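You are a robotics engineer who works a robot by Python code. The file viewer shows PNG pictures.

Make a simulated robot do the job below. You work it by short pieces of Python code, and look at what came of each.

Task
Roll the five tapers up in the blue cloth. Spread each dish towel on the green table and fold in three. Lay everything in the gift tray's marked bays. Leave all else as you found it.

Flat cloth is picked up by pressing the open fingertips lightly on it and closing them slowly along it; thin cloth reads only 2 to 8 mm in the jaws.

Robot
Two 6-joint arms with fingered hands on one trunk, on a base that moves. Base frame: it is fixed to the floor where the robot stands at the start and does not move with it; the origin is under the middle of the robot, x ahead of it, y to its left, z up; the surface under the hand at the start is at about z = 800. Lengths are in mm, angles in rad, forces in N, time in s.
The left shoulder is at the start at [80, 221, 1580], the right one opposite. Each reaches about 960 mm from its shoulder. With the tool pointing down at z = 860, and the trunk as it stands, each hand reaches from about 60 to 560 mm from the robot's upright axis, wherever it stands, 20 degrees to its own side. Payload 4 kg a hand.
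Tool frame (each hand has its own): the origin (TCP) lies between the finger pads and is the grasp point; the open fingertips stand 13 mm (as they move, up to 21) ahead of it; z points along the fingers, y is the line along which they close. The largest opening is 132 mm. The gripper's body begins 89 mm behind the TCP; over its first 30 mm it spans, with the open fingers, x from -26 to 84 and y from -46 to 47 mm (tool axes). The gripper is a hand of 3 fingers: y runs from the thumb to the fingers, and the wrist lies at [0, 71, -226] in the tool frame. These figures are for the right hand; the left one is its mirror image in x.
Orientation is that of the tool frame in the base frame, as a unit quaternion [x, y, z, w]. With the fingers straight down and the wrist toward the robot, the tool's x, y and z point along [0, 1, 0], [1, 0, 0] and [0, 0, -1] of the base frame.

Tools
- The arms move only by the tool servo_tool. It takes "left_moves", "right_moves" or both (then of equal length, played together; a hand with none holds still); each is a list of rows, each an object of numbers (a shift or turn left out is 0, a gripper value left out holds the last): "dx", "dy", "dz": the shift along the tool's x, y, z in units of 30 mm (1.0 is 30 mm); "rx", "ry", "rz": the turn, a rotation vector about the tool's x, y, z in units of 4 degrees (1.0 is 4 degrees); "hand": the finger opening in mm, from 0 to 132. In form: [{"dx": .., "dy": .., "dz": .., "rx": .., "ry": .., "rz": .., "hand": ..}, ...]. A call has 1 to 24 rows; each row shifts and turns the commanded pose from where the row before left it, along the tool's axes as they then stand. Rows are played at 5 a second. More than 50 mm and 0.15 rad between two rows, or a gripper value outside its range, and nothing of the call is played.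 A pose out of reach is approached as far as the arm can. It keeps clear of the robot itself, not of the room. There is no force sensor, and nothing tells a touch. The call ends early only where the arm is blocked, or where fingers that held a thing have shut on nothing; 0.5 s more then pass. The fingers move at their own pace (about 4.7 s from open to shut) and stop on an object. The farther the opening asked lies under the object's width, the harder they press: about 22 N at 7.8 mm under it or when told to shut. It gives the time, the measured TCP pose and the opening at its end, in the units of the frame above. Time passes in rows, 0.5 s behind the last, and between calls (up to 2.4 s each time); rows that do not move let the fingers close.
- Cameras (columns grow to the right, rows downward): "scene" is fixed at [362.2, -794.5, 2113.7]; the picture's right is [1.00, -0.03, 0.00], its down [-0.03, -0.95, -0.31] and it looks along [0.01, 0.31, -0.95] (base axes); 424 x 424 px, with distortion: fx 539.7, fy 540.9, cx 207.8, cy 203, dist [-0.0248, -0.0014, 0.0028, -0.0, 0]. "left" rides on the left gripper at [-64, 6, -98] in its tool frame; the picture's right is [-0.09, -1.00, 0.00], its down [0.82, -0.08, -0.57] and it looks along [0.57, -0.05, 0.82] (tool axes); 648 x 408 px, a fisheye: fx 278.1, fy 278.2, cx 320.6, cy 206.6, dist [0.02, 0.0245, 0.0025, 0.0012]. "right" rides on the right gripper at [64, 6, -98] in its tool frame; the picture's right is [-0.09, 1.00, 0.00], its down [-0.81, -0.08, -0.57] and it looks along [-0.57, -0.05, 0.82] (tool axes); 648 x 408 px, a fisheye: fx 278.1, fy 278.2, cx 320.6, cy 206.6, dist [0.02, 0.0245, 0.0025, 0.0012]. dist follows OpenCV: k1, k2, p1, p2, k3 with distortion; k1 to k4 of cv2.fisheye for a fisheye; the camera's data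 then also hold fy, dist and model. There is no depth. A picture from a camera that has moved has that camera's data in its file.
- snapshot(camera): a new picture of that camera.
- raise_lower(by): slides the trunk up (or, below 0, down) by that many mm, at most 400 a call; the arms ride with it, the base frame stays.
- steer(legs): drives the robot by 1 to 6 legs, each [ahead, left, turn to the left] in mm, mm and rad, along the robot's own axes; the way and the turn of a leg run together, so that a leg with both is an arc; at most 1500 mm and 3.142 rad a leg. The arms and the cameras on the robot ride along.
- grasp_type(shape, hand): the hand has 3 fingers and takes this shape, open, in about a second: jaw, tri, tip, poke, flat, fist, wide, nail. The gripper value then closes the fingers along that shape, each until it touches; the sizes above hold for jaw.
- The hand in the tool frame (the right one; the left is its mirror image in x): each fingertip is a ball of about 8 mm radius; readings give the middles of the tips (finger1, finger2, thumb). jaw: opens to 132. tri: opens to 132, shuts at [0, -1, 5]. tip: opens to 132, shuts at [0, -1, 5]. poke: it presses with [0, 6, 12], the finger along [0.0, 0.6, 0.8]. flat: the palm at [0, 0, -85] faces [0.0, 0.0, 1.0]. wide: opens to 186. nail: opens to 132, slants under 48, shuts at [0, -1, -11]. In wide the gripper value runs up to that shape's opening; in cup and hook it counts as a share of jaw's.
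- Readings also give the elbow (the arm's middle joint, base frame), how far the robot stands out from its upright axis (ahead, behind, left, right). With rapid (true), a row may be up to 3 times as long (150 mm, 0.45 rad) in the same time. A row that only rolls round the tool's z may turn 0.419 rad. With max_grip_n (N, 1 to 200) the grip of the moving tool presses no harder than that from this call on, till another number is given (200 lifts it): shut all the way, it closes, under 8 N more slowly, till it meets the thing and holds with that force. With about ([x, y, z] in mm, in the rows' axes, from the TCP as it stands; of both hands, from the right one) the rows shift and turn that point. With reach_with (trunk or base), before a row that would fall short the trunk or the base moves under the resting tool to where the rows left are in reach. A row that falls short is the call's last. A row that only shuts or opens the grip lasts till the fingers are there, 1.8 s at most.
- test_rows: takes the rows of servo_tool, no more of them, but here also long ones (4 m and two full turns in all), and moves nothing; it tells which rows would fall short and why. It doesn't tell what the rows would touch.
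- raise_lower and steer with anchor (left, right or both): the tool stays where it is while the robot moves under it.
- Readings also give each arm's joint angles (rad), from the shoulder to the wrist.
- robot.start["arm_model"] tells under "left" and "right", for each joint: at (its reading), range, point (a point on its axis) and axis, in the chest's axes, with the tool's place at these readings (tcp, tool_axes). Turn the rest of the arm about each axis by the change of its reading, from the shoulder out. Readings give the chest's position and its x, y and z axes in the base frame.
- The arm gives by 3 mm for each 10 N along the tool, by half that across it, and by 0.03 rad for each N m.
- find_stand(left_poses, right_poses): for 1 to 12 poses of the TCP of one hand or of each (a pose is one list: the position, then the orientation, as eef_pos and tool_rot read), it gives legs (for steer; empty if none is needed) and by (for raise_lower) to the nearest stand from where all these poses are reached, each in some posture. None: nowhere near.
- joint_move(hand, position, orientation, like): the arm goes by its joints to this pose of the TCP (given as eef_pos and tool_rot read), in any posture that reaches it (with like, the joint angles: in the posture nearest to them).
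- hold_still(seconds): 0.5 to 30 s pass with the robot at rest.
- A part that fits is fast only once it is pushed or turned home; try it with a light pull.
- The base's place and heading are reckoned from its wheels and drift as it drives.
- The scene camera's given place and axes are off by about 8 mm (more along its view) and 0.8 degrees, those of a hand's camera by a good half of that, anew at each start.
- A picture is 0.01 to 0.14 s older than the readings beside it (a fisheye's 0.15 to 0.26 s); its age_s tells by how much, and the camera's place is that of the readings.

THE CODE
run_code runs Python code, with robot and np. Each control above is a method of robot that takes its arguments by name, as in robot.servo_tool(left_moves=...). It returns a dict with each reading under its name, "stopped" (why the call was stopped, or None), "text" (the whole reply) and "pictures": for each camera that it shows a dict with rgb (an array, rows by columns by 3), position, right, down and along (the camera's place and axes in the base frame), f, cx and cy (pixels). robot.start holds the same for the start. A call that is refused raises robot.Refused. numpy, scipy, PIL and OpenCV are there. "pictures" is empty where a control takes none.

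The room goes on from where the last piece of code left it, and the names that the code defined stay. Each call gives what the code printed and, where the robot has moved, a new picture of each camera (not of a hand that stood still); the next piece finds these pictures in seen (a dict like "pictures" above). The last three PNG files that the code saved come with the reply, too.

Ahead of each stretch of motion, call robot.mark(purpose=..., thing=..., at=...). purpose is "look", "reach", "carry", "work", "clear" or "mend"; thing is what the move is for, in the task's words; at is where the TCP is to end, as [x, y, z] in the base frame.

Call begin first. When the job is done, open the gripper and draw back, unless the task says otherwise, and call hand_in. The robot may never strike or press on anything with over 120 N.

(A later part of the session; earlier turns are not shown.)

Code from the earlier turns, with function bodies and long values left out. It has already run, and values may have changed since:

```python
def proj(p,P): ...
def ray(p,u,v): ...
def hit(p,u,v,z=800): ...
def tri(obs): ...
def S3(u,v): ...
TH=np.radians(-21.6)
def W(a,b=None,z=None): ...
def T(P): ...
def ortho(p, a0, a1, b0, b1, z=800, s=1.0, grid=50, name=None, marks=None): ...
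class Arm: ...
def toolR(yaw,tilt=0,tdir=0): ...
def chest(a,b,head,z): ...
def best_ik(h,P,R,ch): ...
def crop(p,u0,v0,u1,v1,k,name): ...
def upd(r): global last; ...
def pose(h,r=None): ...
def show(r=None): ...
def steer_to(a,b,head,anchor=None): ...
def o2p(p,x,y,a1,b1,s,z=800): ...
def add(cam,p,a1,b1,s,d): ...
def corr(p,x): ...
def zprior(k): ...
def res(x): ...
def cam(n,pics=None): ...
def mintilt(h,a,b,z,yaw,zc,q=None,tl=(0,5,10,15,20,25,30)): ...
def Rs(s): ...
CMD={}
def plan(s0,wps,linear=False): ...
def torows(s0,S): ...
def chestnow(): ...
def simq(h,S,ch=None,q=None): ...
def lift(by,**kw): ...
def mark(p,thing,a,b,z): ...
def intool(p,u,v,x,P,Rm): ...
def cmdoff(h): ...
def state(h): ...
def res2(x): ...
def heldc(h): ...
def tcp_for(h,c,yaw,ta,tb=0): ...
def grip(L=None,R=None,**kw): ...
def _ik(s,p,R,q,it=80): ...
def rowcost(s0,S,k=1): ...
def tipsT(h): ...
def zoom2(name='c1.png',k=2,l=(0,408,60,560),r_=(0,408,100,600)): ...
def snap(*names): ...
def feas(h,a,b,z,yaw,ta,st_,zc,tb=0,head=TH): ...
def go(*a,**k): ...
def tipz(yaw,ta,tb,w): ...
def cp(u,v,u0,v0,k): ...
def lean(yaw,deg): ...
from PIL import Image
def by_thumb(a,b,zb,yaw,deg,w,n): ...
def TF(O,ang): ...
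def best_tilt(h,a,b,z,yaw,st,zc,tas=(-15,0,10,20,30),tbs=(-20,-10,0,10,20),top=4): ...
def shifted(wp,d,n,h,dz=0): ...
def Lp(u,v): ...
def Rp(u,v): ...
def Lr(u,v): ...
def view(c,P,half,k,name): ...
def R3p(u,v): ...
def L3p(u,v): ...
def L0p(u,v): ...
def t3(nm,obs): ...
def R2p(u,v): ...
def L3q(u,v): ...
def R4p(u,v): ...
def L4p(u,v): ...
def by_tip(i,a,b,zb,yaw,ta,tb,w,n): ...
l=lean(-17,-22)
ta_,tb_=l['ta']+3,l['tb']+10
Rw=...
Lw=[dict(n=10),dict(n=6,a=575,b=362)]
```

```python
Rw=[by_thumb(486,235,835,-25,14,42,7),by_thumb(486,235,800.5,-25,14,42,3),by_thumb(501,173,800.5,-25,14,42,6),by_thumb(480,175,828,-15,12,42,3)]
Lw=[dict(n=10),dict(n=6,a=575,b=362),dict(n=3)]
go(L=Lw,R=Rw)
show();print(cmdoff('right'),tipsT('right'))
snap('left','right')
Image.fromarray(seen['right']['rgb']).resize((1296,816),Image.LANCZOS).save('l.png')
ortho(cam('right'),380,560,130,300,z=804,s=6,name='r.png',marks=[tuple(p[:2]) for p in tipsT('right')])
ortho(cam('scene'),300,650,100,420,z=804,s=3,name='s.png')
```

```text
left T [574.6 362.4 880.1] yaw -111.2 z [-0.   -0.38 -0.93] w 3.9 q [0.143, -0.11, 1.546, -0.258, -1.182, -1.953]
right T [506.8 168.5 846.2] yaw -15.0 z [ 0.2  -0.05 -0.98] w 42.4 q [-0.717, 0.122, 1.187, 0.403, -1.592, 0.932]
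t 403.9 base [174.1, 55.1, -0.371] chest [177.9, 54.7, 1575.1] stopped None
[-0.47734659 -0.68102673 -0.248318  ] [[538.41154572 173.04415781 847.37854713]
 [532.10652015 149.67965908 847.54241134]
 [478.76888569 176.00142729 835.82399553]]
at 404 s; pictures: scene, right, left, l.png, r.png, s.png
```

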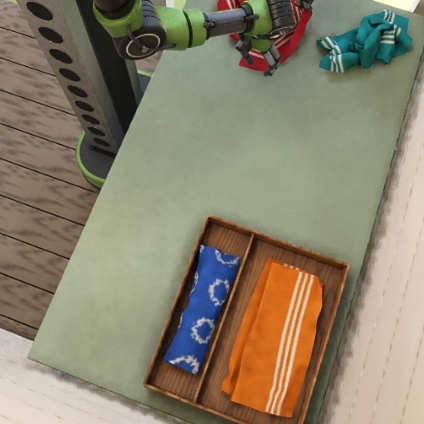

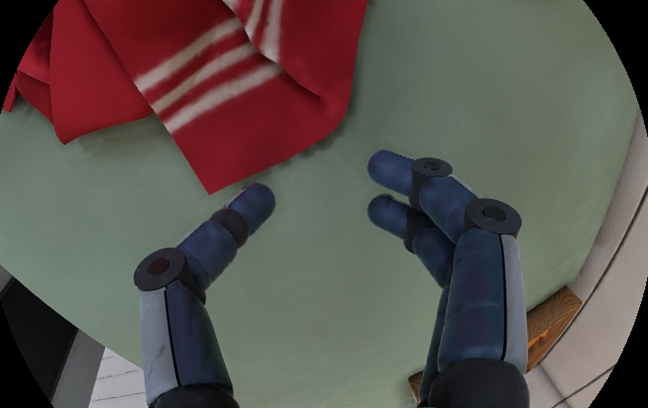

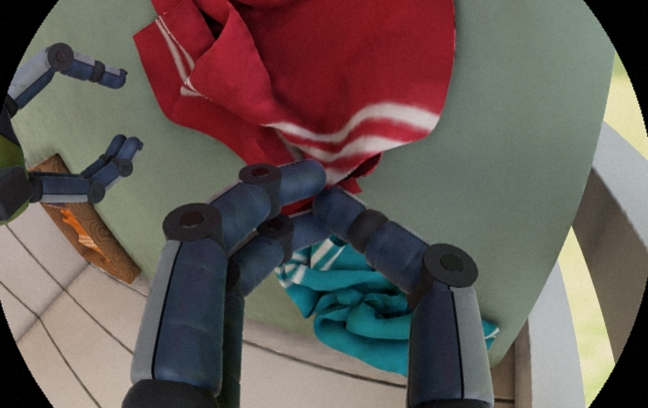

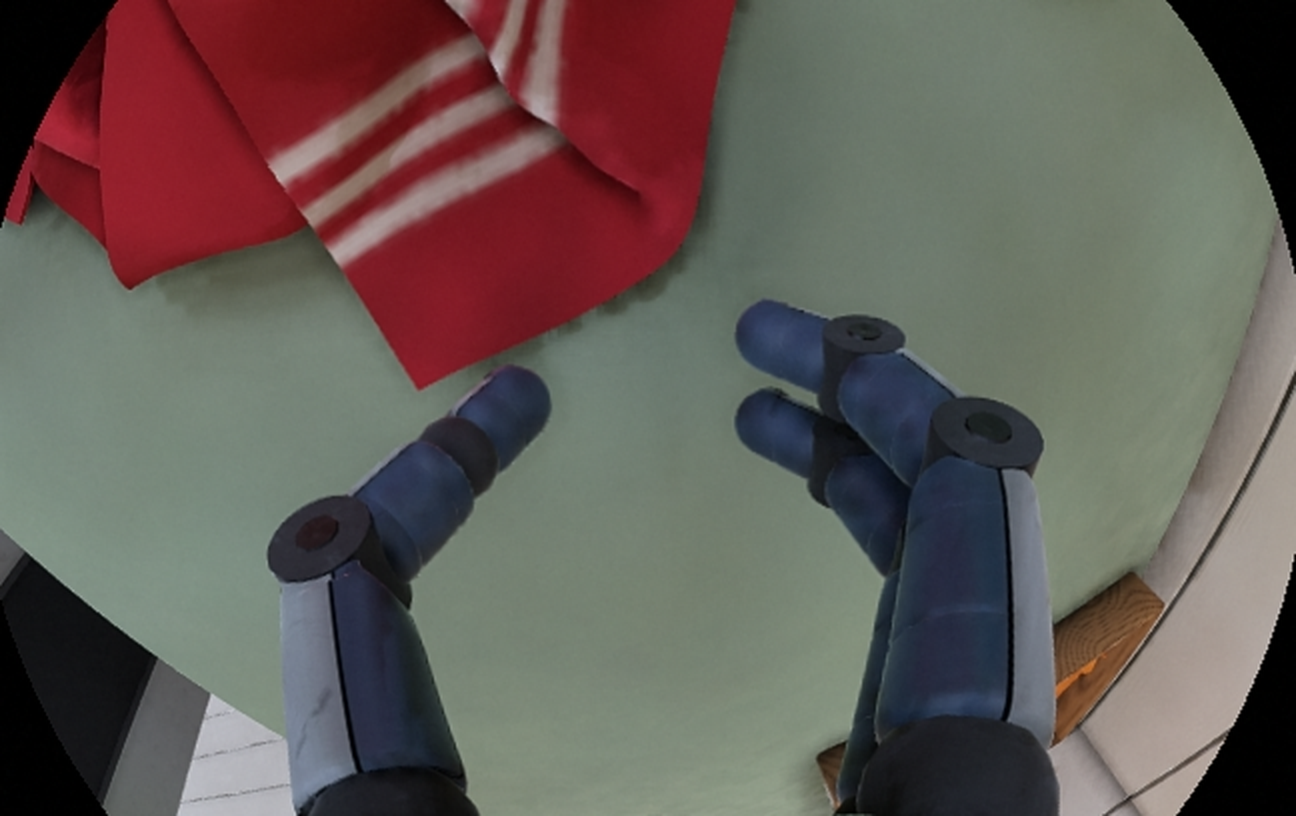

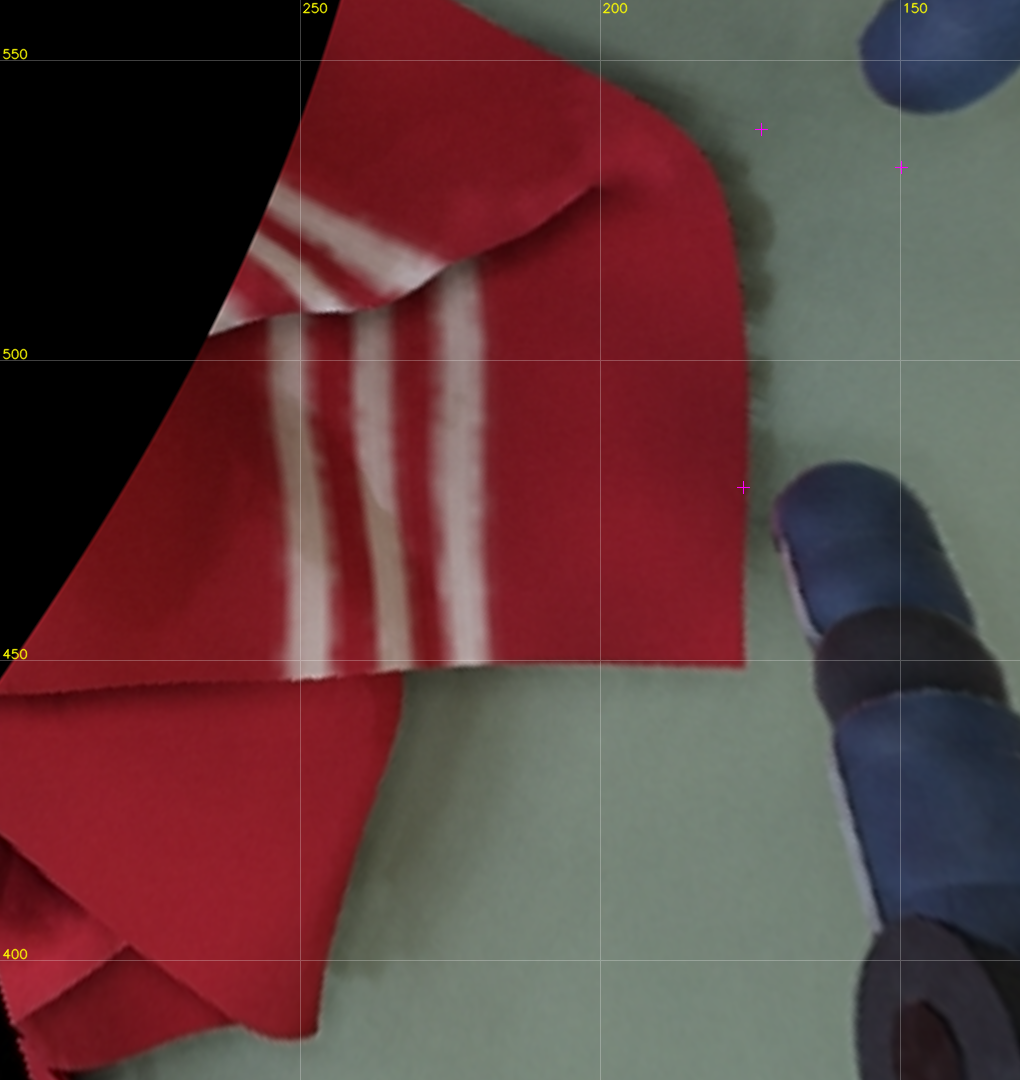

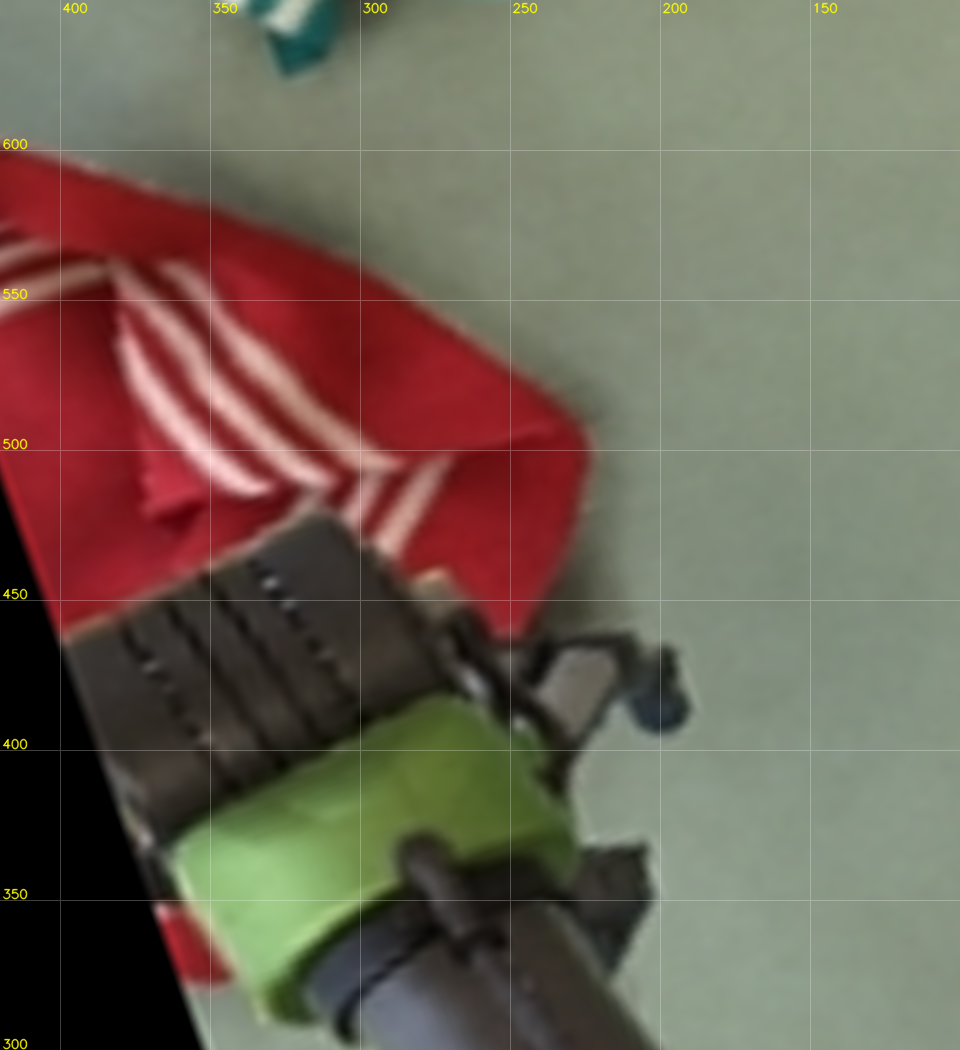

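```python
go(R=[by_thumb(453,188,815,0,6,42,3),by_thumb(453,188,799.2,0,2.5,42,3),dict(n=7,h=16)])
grip(R=0)
print(cmdoff('right'),tipsT('right'))
go(R=[dict(n=2,z=835),dict(n=4,a=490,b=165,z=885,yaw=22,ta=16,tb=12)])
show()
snap('right','scene')
Image.fromarray(seen['right']['rgb']).resize((1296,816),Image.LANCZOS).save('r.png')
st=(142,125)
for p,yaw,h in [((520,110,1000),60,'right'),((570,90,1150),100,'right'),((640,70,1300),120,'right'),((680,50,1380),120,'right'),((560,365,1000),-115,'left'),((590,350,1150),-120,'left'),((640,335,1300),-120,'left'),((680,315,1380),-120,'left')]:
    s=1 if h=='right' else -1
    print(h,yaw,p,best_tilt(h,*p,yaw,st,1575,tas=(15,30,45,55),tbs=(10*s,20*s),top=2))
```

```text
[ 0.16072506 -0.22632504 -0.47821543] [[487.14983224 201.07665159 810.40867533]
 [488.01486151 176.27490516 810.2857995 ]
 [476.25801707 188.49748309 811.74017144]]
left T [574.8 362.5 880. ] yaw -111.2 z [-0.   -0.38 -0.93] w 3.9 q [0.143, -0.108, 1.545, -0.258, -1.182, -1.953]
right T [490.1 165.  885.4] yaw 20.9 z [ 0.27  0.2  -0.94] w 6.0 q [-0.745, -0.028, 1.482, 0.204, -1.763, 0.344]
t 411.0 base [174.1, 55.1, -0.371] chest [178.0, 54.6, 1575.1] stopped None
right 60 (520, 110, 1000) ([(0.54, 55, 20), (0.44, 45, 20)], [(0.24, 30, 20), (0.24, 45, 10), (0.44, 45, 20)])
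right 100 (570, 90, 1150) ([(0.33, 55, 20), (0.29, 55, 10)], [(0.18, 30, 20), (0.22, 45, 10), (0.27, 45, 20)])
right 120 (640, 70, 1300) ([(0.16, 55, 10), (0.15, 45, 10)], [(0.11, 30, 10), (0.12, 30, 20), (0.15, 45, 10)])
right 120 (680, 50, 1380) ([(0.14, 45, 10), (0.12, 55, 10)], [(0.14, 45, 10), (0.09, 45, 20), (0.12, 55, 10)])
left -115 (560, 365, 1000) ([(0.56, 45, -10), (0.56, 45, -20)], [(0.51, 15, -10), (0.51, 15, -20), (0.51, 30, -10)])
left -120 (590, 350, 1150) ([(0.25, 55, -10), (0.24, 55, -20)], [(0.21, 15, -10), (0.21, 15, -20), (0.16, 30, -10)])
left -120 (640, 335, 1300) ([(0.03, 30, -10), (0.02, 30, -20)], [])
left -120 (680, 315, 1380) ([(0.03, 30, -10), (0.01, 45, -10)], [])
at 411 s; pictures: scene, right, r.png
```

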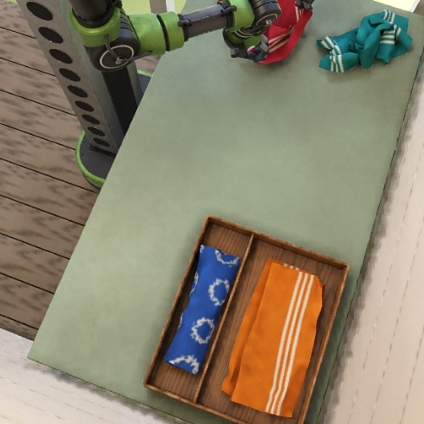

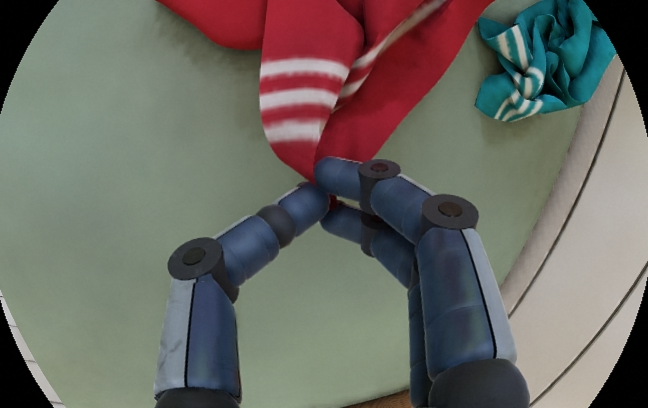

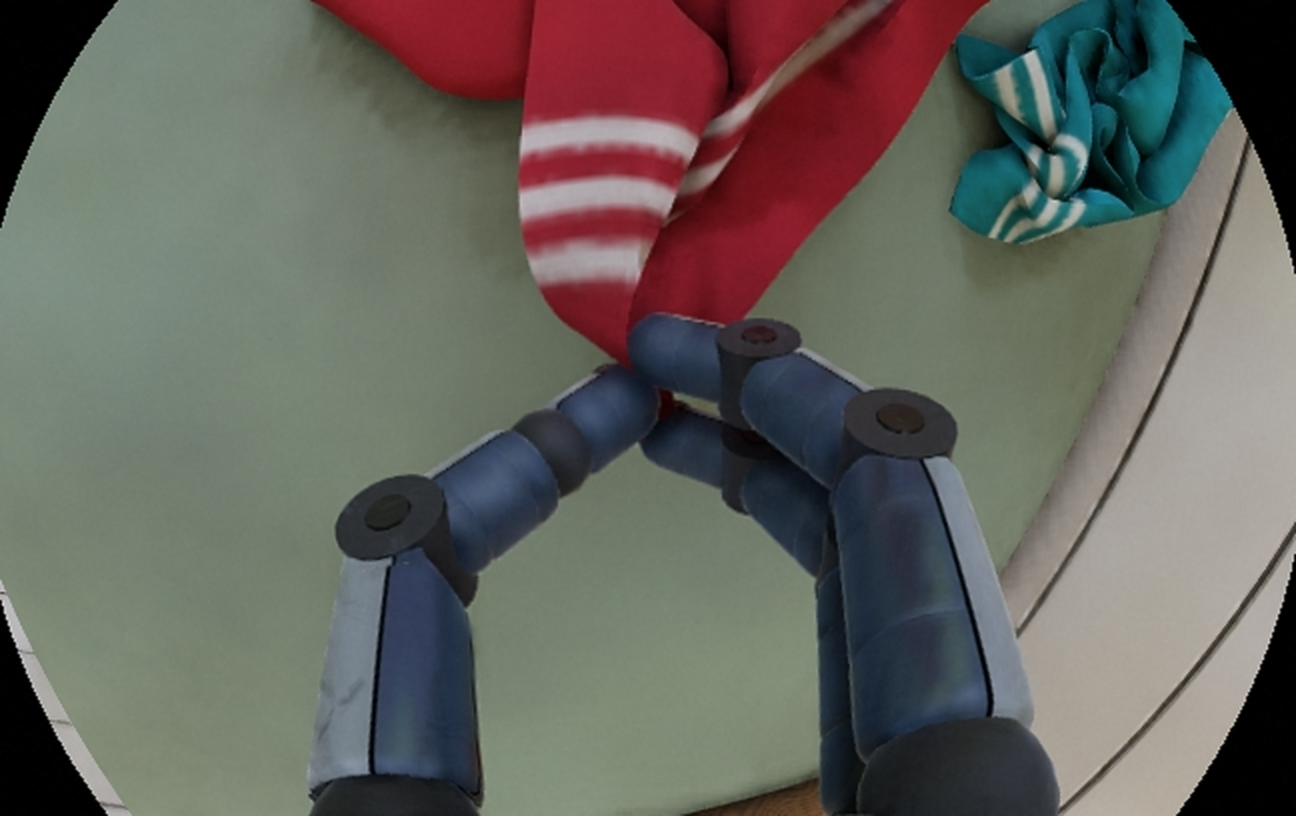

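```python
Rw=[dict(n=4,a=520,b=110,z=980,yaw=60,ta=32,tb=20),dict(n=6,a=575,b=-2,z=1130,yaw=118,ta=28,tb=14)]
Lw=[dict(n=4,a=570,b=335,z=980,yaw=-115,ta=12,tb=-18),dict(n=6,a=585,b=250,z=1130,yaw=-120,ta=22,tb=-14)]
mark('carry','red dish towel: hang it out',750,-50,1350)
go(L=Lw,R=Rw)
steer_to(142,-52,TH);CMD.clear()
show()
Rw=[dict(n=8,a=745,b=-178,z=1350,yaw=125,ta=35,tb=12)]
Lw=[dict(n=8,a=745,b=78,z=1350,yaw=-125,ta=35,tb=-12)]
go(L=Lw,R=Rw)
show()
snap('right','left','scene')
Image.fromarray(seen['right']['rgb']).resize((1296,816),Image.LANCZOS).save('r.png')
Image.fromarray(seen['left']['rgb']).resize((1296,816),Image.LANCZOS).save('l.png')
Image.fromarray(seen['scene']['rgb']).resize((1060,1060),Image.LANCZOS).save('s.png')
```

```text
left T [ 584.8   76.  1130.4] yaw -120.8 z [ 0.37 -0.24 -0.9 ] w 3.6 q [-0.379, -0.258, 2.332, -0.606, -1.527, -1.703]
right T [ 574.6 -174.4 1130.3] yaw 117.5 z [ 0.47  0.24 -0.85] w 5.7 q [-0.483, -0.326, 2.347, -0.712, -1.492, -1.508]
t 416.6 base [114.1, -98.5, -0.376] chest [113.8, -105.1, 1575.1] stopped None
left T [ 745.5   78.3 1351.7] yaw -121.8 z [ 0.57 -0.19 -0.8 ] w 3.4 q [-0.288, 0.372, 2.271, -0.642, -1.712, -2.068]
right T [ 744.7 -177.4 1351.4] yaw 121.9 z [ 0.57  0.2  -0.8 ] w 5.5 q [-0.307, 0.372, 2.267, -0.654, -1.712, -2.058]
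t 419.4 base [114.1, -98.3, -0.376] chest [117.2, -103.6, 1575.1] stopped None
at 421 s; pictures: scene, right, left, r.png, l.png, s.png
```

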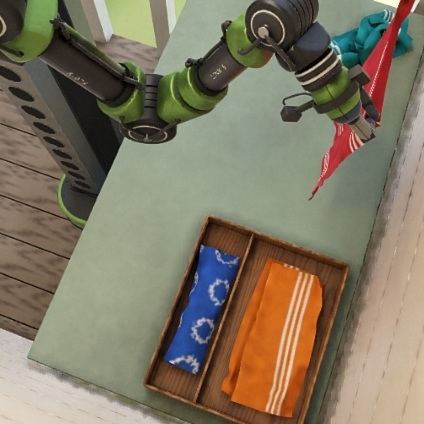

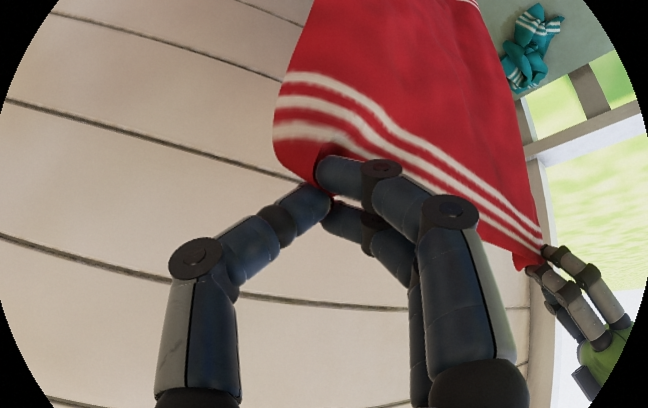

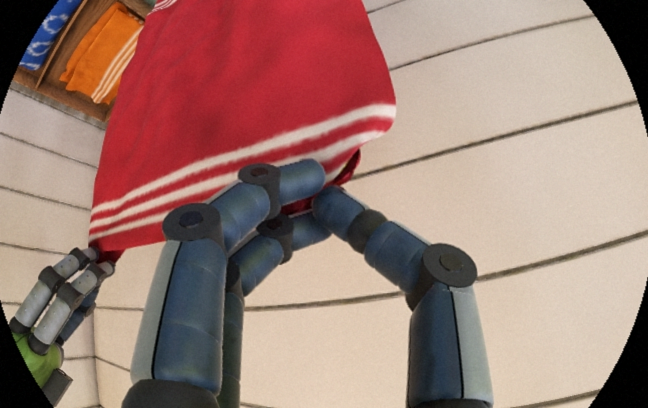

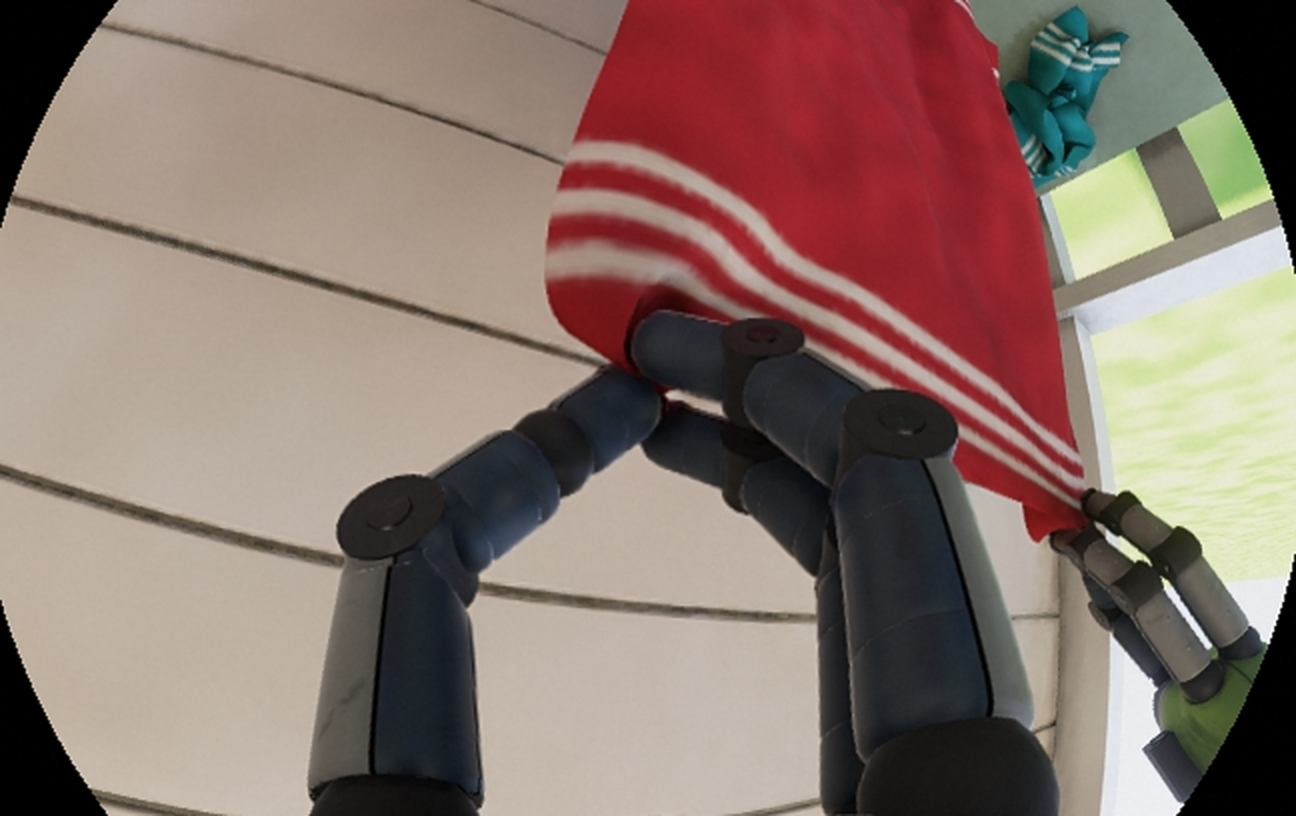

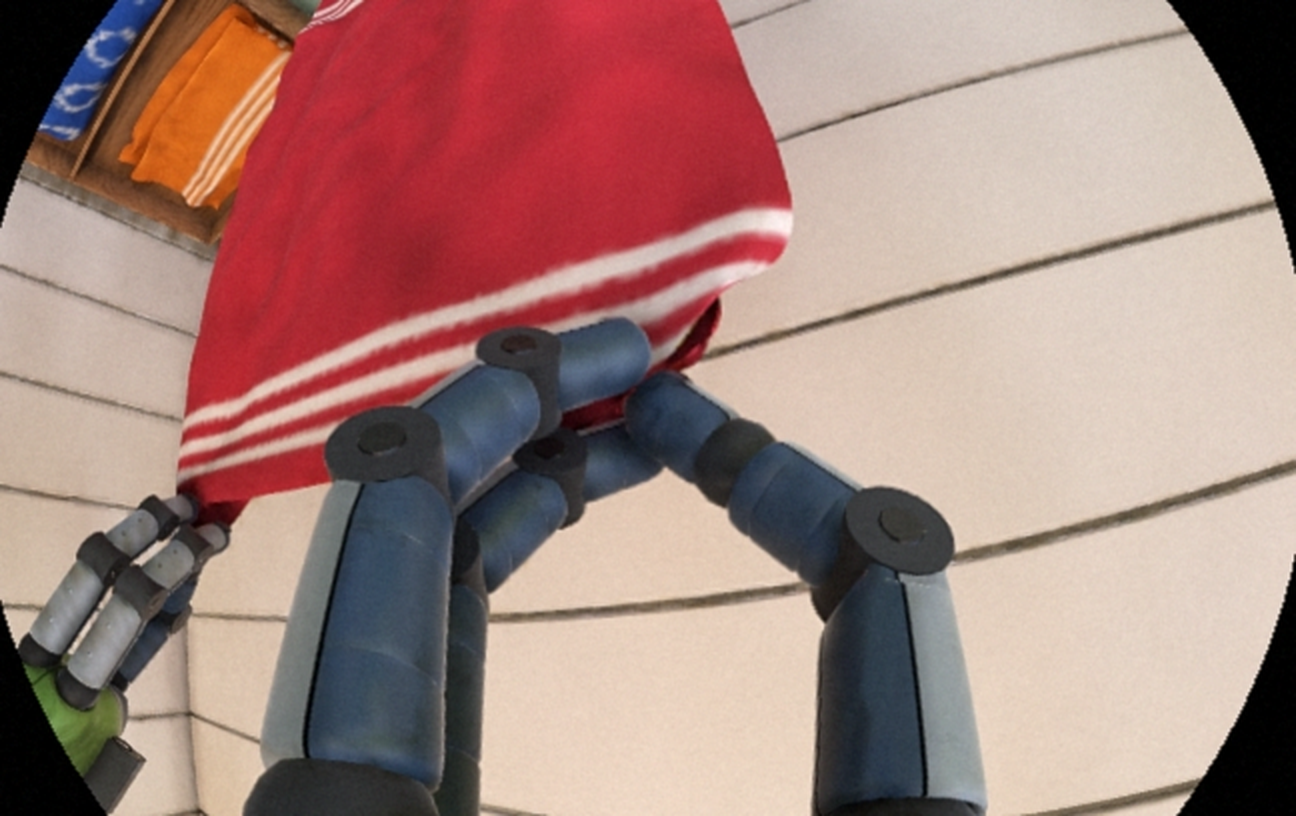

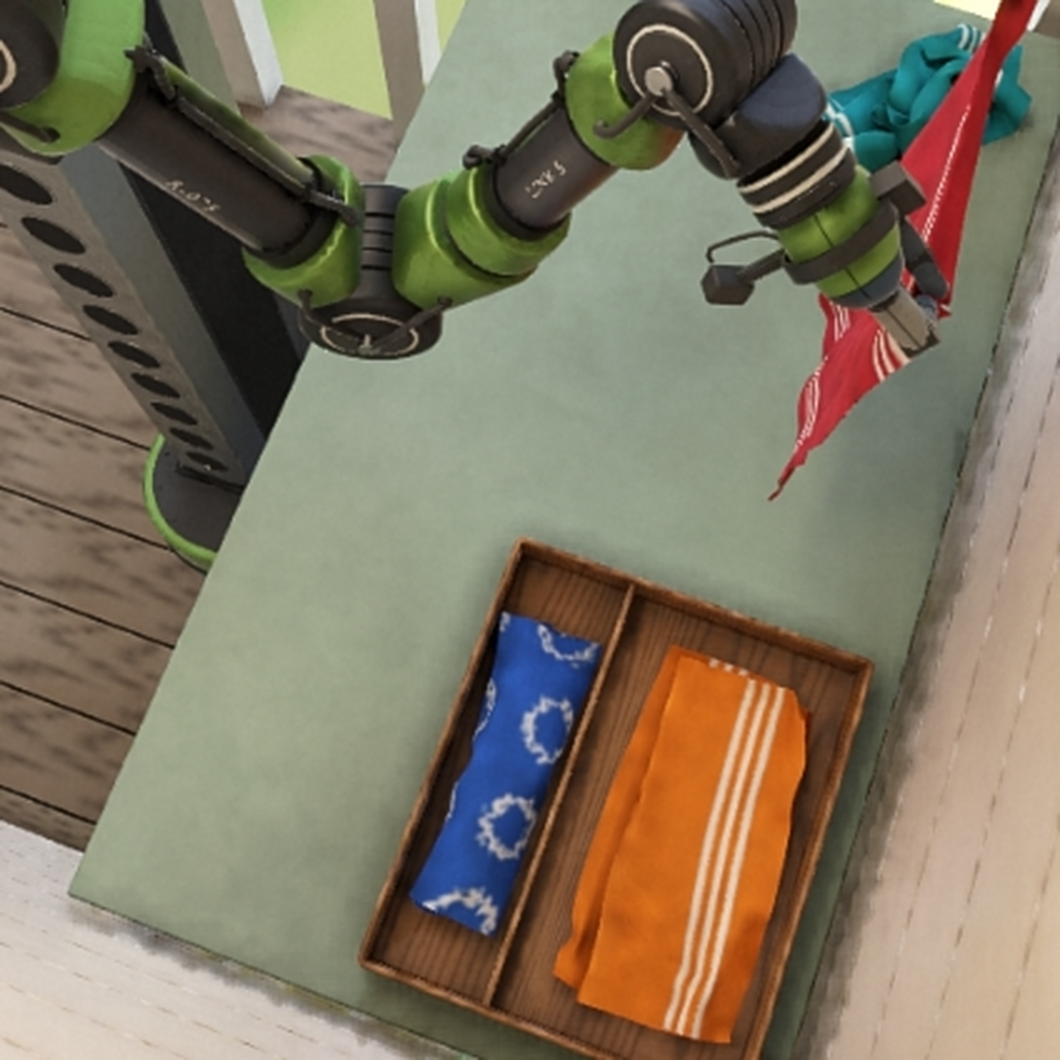

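```python
c=cam('scene')
for z in (840,860,880,900,920): print(z,T(hit(c,772/2.5,499/2.5,z)).round())
crop(c,290,100,390,210,9,'s.png')
print(best_tilt('right',822,-178,1300,125,(142,-52),1575,tas=(15,25,35),tbs=(12,),top=3))
```

```text
840 [ 734. -145.  840.]
860 [ 733. -153.  860.]
880 [ 731. -160.  880.]
900 [ 730. -167.  900.]
920 [ 728. -174.  920.]
([(0.52, 35, 12), (0.36, 25, 12), (0.23, 15, 12)], [(0.23, 15, 12), (0.36, 25, 12), (0.52, 35, 12)])
at 421 s; pictures: s.png
```

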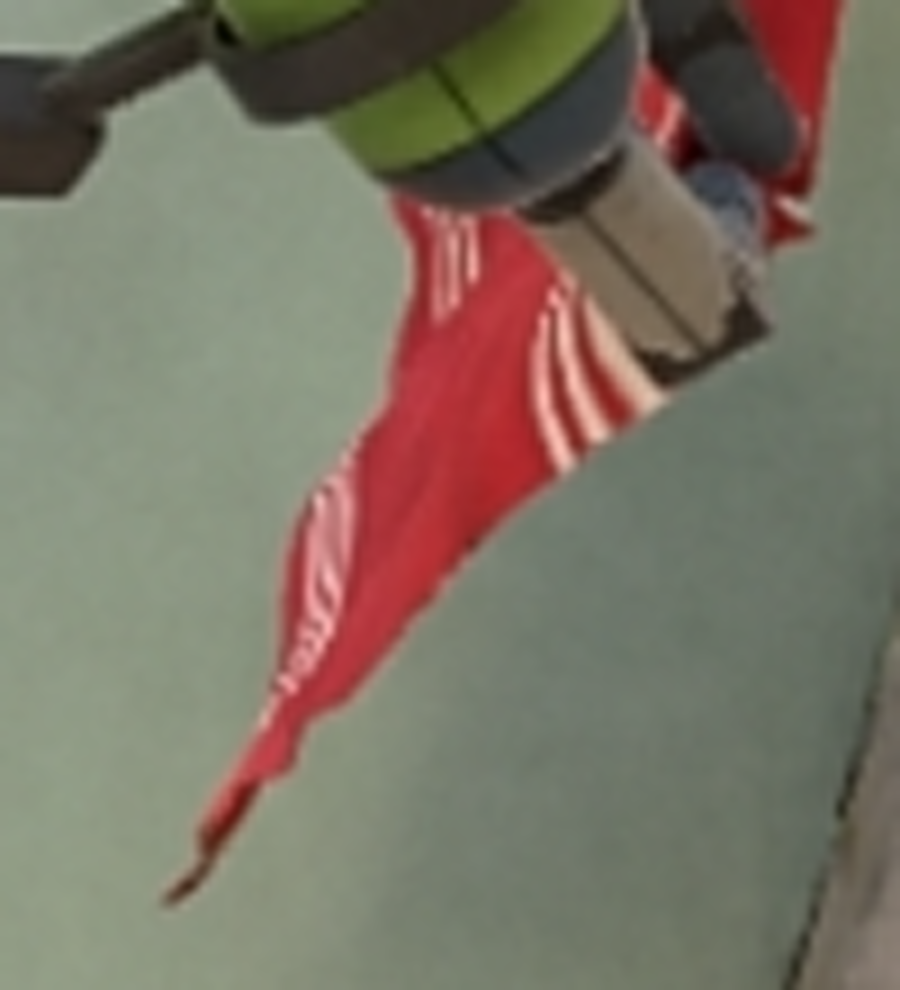

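```python
crop(seen['left'],135,0,205,45,14,'l.png')
crop(seen['right'],455,0,525,55,14,'r.png')
def hitA(c,u,v,A0):
    p0=T(c['position']);p1=T(hit(c,u,v,700));t=(A0-p0[0])/(p1[0]-p0[0]);return p0+t*(p1-p0)
cl=cam('left');cr=cam('right')
print('left-top stripes',hitA(cl,395,110,742).round(),hitA(cl,90,212,742).round(),hitA(cl,90,234,742).round())
print('right-top stripes',hitA(cr,286,76,742).round(),hitA(cr,275,132,742).round())
print('low',hitA(cl,157,12,735).round(),hitA(cr,497,38,735).round())
```

```text
left-top stripes [ 742.  121. 1323.] [ 742. -216. 1288.] [ 742. -204. 1317.]
right-top stripes [ 742. -204. 1291.] [ 742. -203. 1325.]
low [ 735. -155.  979.] [ 735.   95. 1004.]
at 421 s; pictures: l.png, r.png
```

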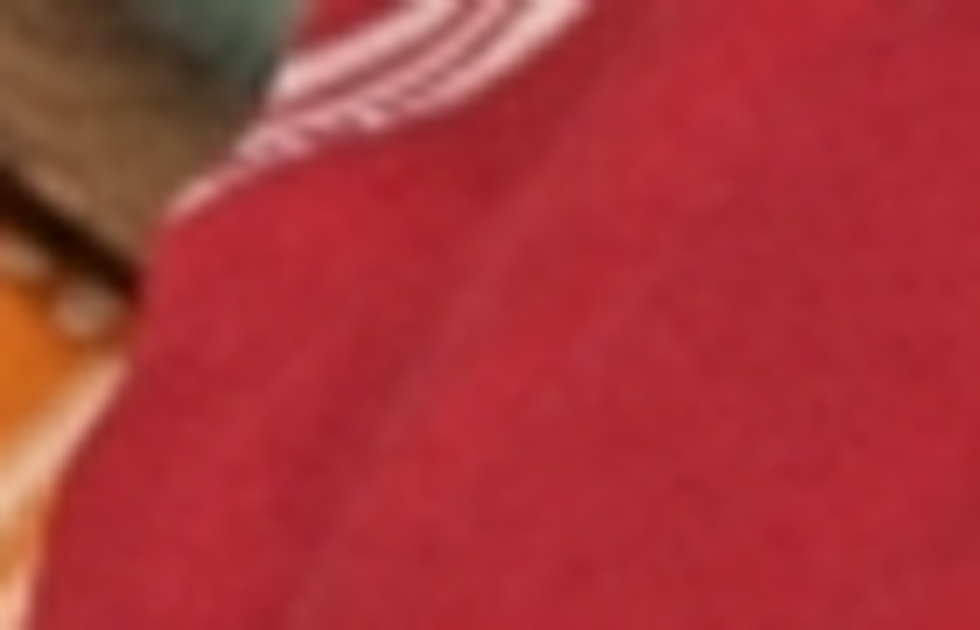

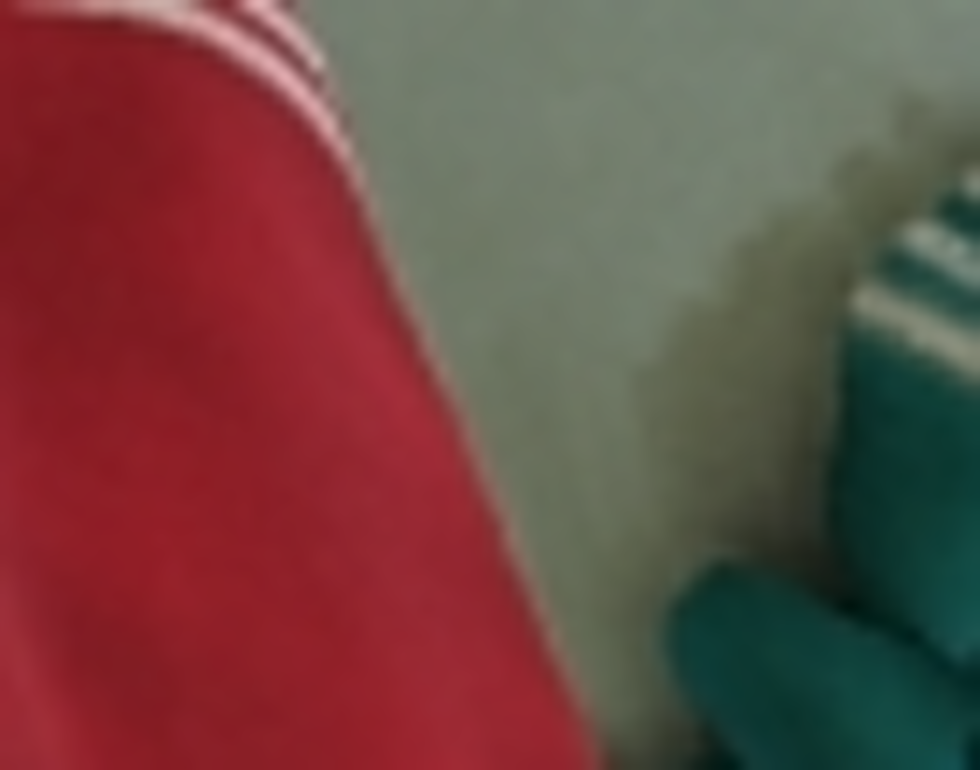

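```python
Rw=[dict(n=4,a=828,b=-180,z=1318,ta=33),dict(n=2,a=805,z=1288),dict(n=8,a=620,z=1104,ta=20,yaw=122),dict(n=9,a=415,z=896,ta=2,yaw=118),dict(n=3,a=372,z=848,ta=0),dict(n=3,a=343,z=822,tb=6,yaw=112)]
Lw=[dict(n=4,a=828,b=76,z=1288,ta=33),dict(n=2,a=805,z=1258),dict(n=8,a=620,z=1074,ta=20,yaw=-122),dict(n=9,a=420,z=872,ta=2,yaw=-120),dict(n=3,a=392,z=840,ta=0),dict(n=3,a=372,z=822,tb=-6,yaw=-118)]
go(L=Lw,R=Rw,dry=True)
```

```text
left n 29 ikerr 0.0 at [] qmin [-0.85 -0.48  1.62 -0.63 -1.66 -2.04] qmax [-0.24  0.43  2.19 -0.56 -1.26 -1.03] dq 0.11
right n 29 ikerr 0.0 at [] qmin [-0.96 -0.52  1.63 -0.63 -1.67 -2.04] qmax [-0.23  0.47  2.19 -0.51 -1.32 -0.85] dq 0.11
every row is in reach
at 422 s; pictures: scene
```

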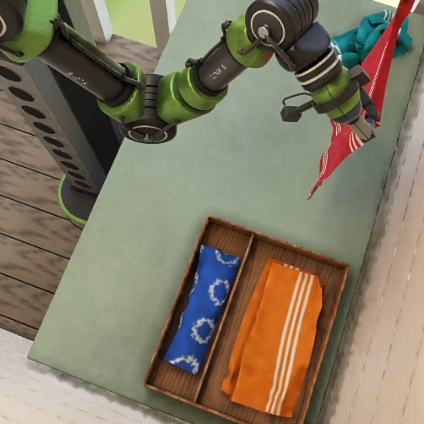

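```python
mark('work','red dish towel: spread it on the table',357,-52,822)
Rw[0]['n']=6;Lw[0]['n']=6
go(L=Lw[:1],R=Rw[:1])
Rw[3]['n']=8;Lw[3]['n']=8
go(L=Lw[1:],R=Rw[1:])
show()
snap('right','left','scene')
Image.fromarray(seen['right']['rgb']).resize((1296,816),Image.LANCZOS).save('r.png')
Image.fromarray(seen['left']['rgb']).resize((1296,816),Image.LANCZOS).save('l.png')
ortho(cam('scene'),280,900,-300,200,z=803,s=2,name='s.png')
```

```text
left T [371.4  73.4 822.7] yaw -118.0 z [ 0.   -0.11 -0.99] w 3.4 q [-0.853, -0.445, 1.621, -0.583, -1.403, -1.018]
right T [ 342.1 -179.   823.1] yaw 112.1 z [-0.    0.1  -0.99] w 5.5 q [-0.974, -0.466, 1.635, -0.508, -1.515, -0.848]
t 430.5 base [114.2, -98.3, -0.376] chest [113.8, -102.2, 1575.1] stopped None
at 431 s; pictures: scene, right, left, r.png, l.png, s.png
```

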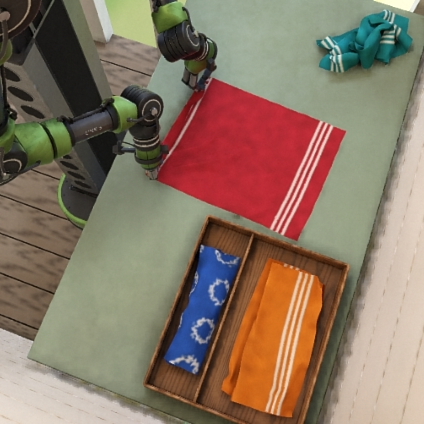

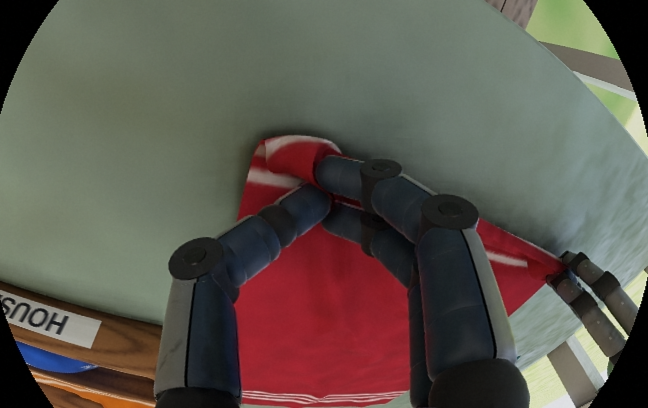

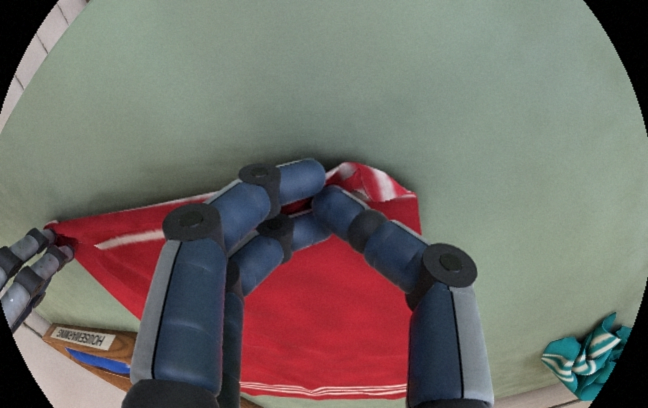

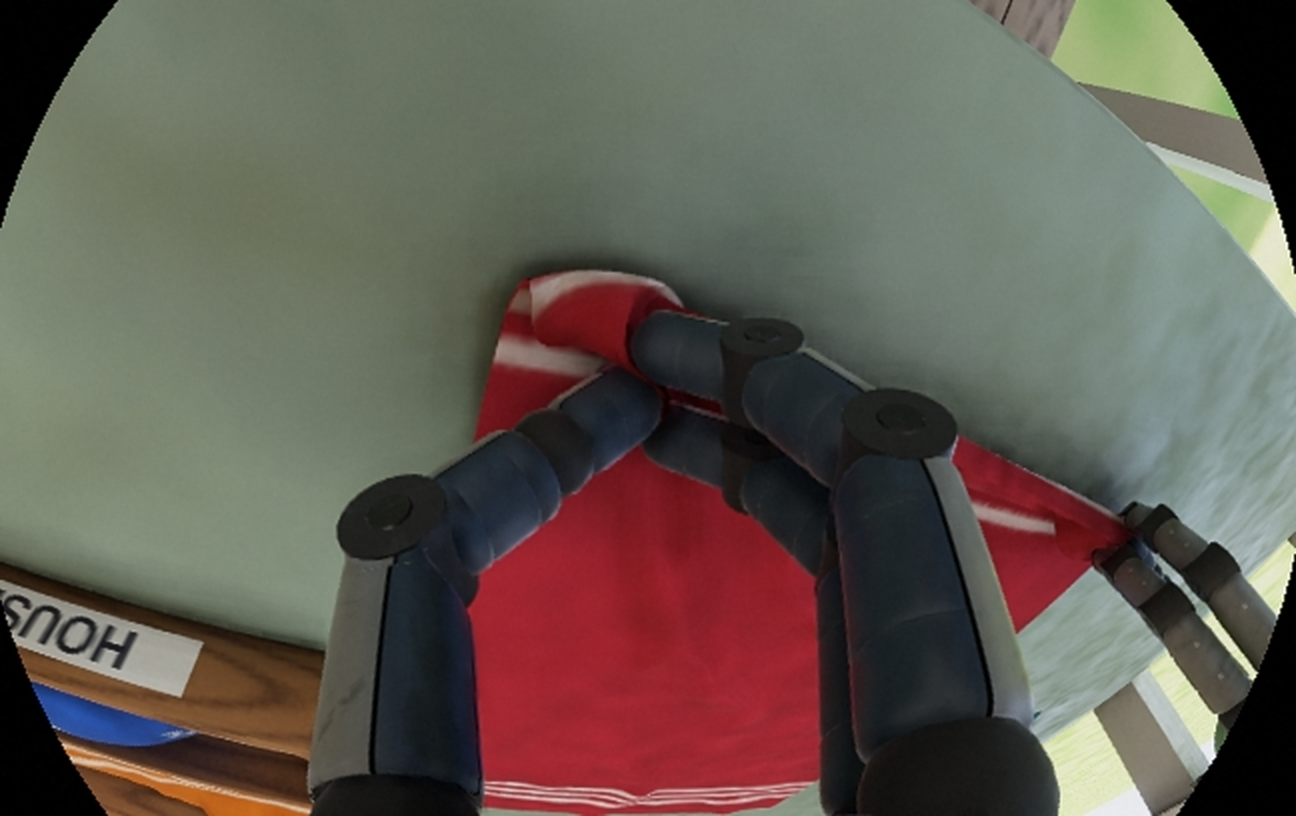

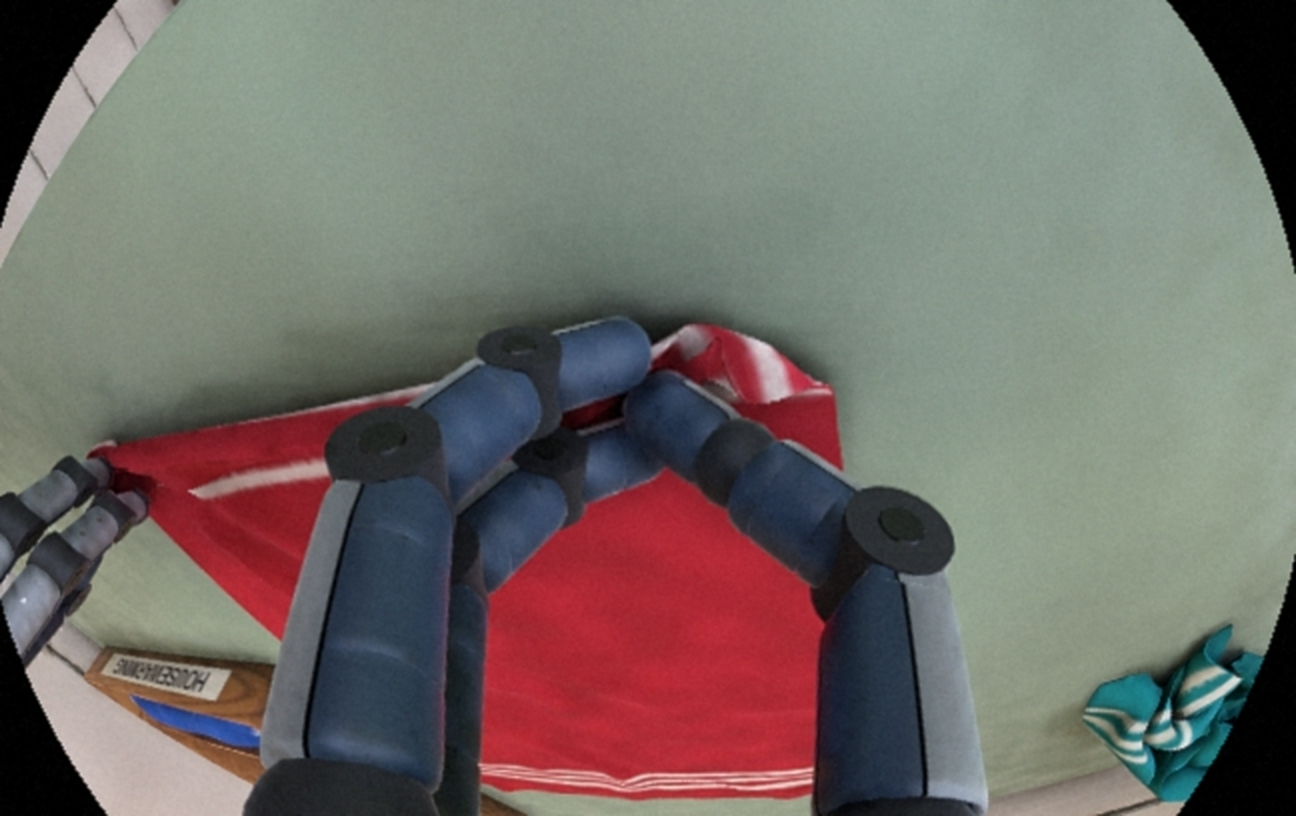

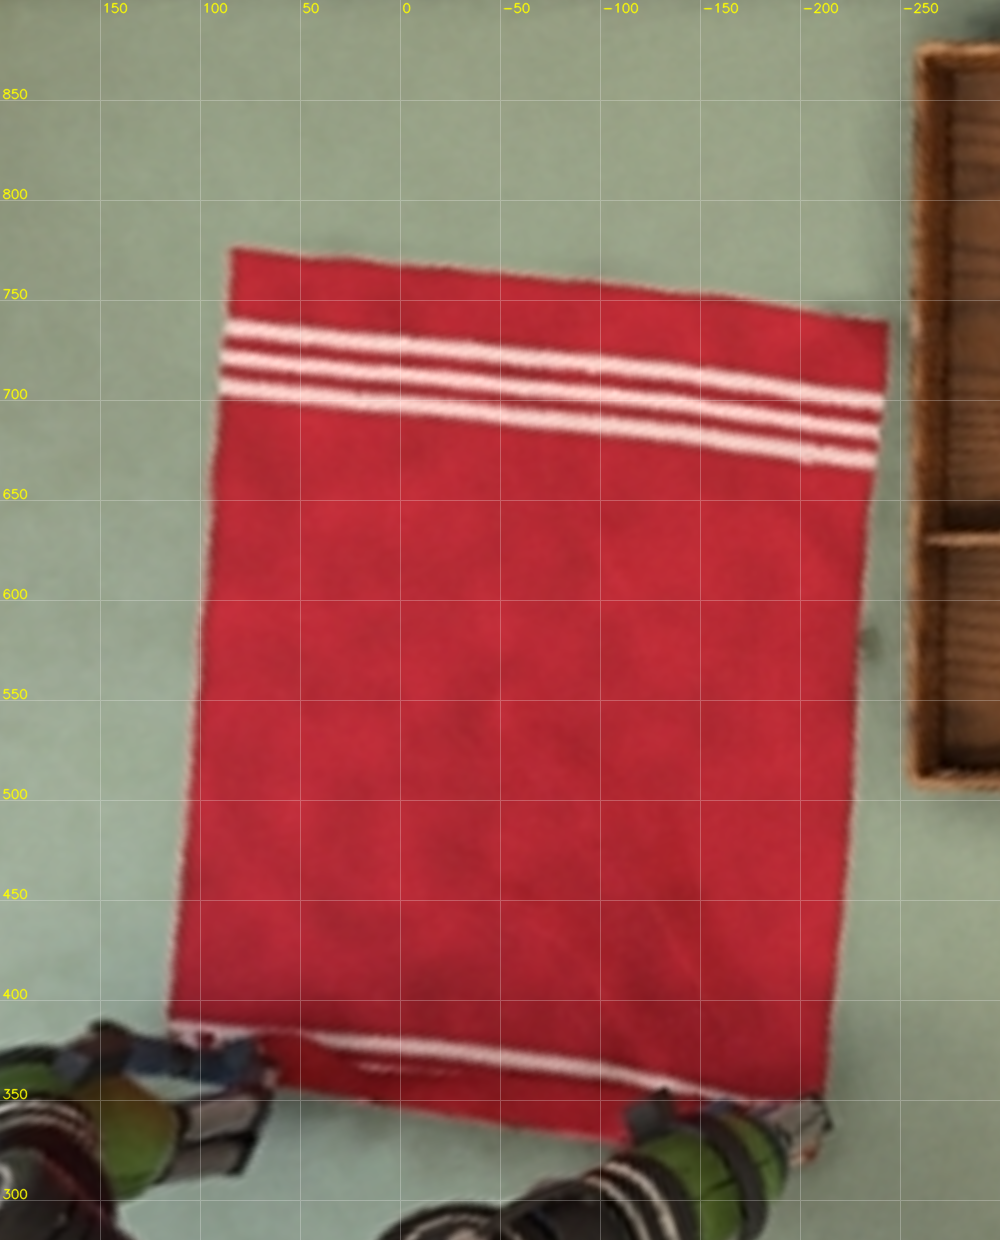

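```python
st=(142,-52)
print(feas('right',335,-150,814,172,0,st,1575),feas('left',365,50,814,-185,0,st,1575),feas('right',370,-150,814,172,0,st,1575),feas('left',400,50,814,-175,0,st,1575))
mark('clear','red dish towel: near hem',385,-52,850)
Rw=[dict(n=4,h=22,a=336,z=826),dict(n=2,a=330,z=850),dict(n=5,a=365,b=-155,z=858,yaw=165,tb=0,h=14)]
Lw=[dict(n=4,h=22,a=365,z=826),dict(n=2,a=358,z=850),dict(n=5,a=395,b=55,z=858,yaw=-172,tb=0,h=14)]
go(L=Lw,R=Rw)
show()
snap('right','left','scene')
ortho(cam('right'),270,470,-250,-30,z=805,s=4,name='r.png')
ortho(cam('left'),270,470,-70,150,z=805,s=4,name='l.png')
ortho(cam('scene'),260,560,-300,200,z=805,s=2.5,name='s.png')
```

```text
[-1.27 -0.51  1.61 -0.78 -1.11 -1.36] [-1.02 -0.52  1.61 -0.79 -0.81 -1.72] [-1.05 -0.48  1.59 -0.8  -0.98 -1.54] [-0.88 -0.45  1.57 -0.78 -0.85 -1.73]
left T [395.3  54.8 857.2] yaw -171.8 z [ 0.    0.01 -1.  ] w 14.8 q [-0.888, -0.511, 1.752, -0.737, -0.979, -1.77]
right T [ 364.7 -155.1  858. ] yaw 165.3 z [-0. -0. -1.] w 13.8 q [-1.079, -0.524, 1.763, -0.745, -1.171, -1.529]
t 434.9 base [114.1, -98.3, -0.376] chest [113.8, -102.4, 1575.1] stopped None
at 435 s; pictures: scene, right, left, r.png, l.png, s.png
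```

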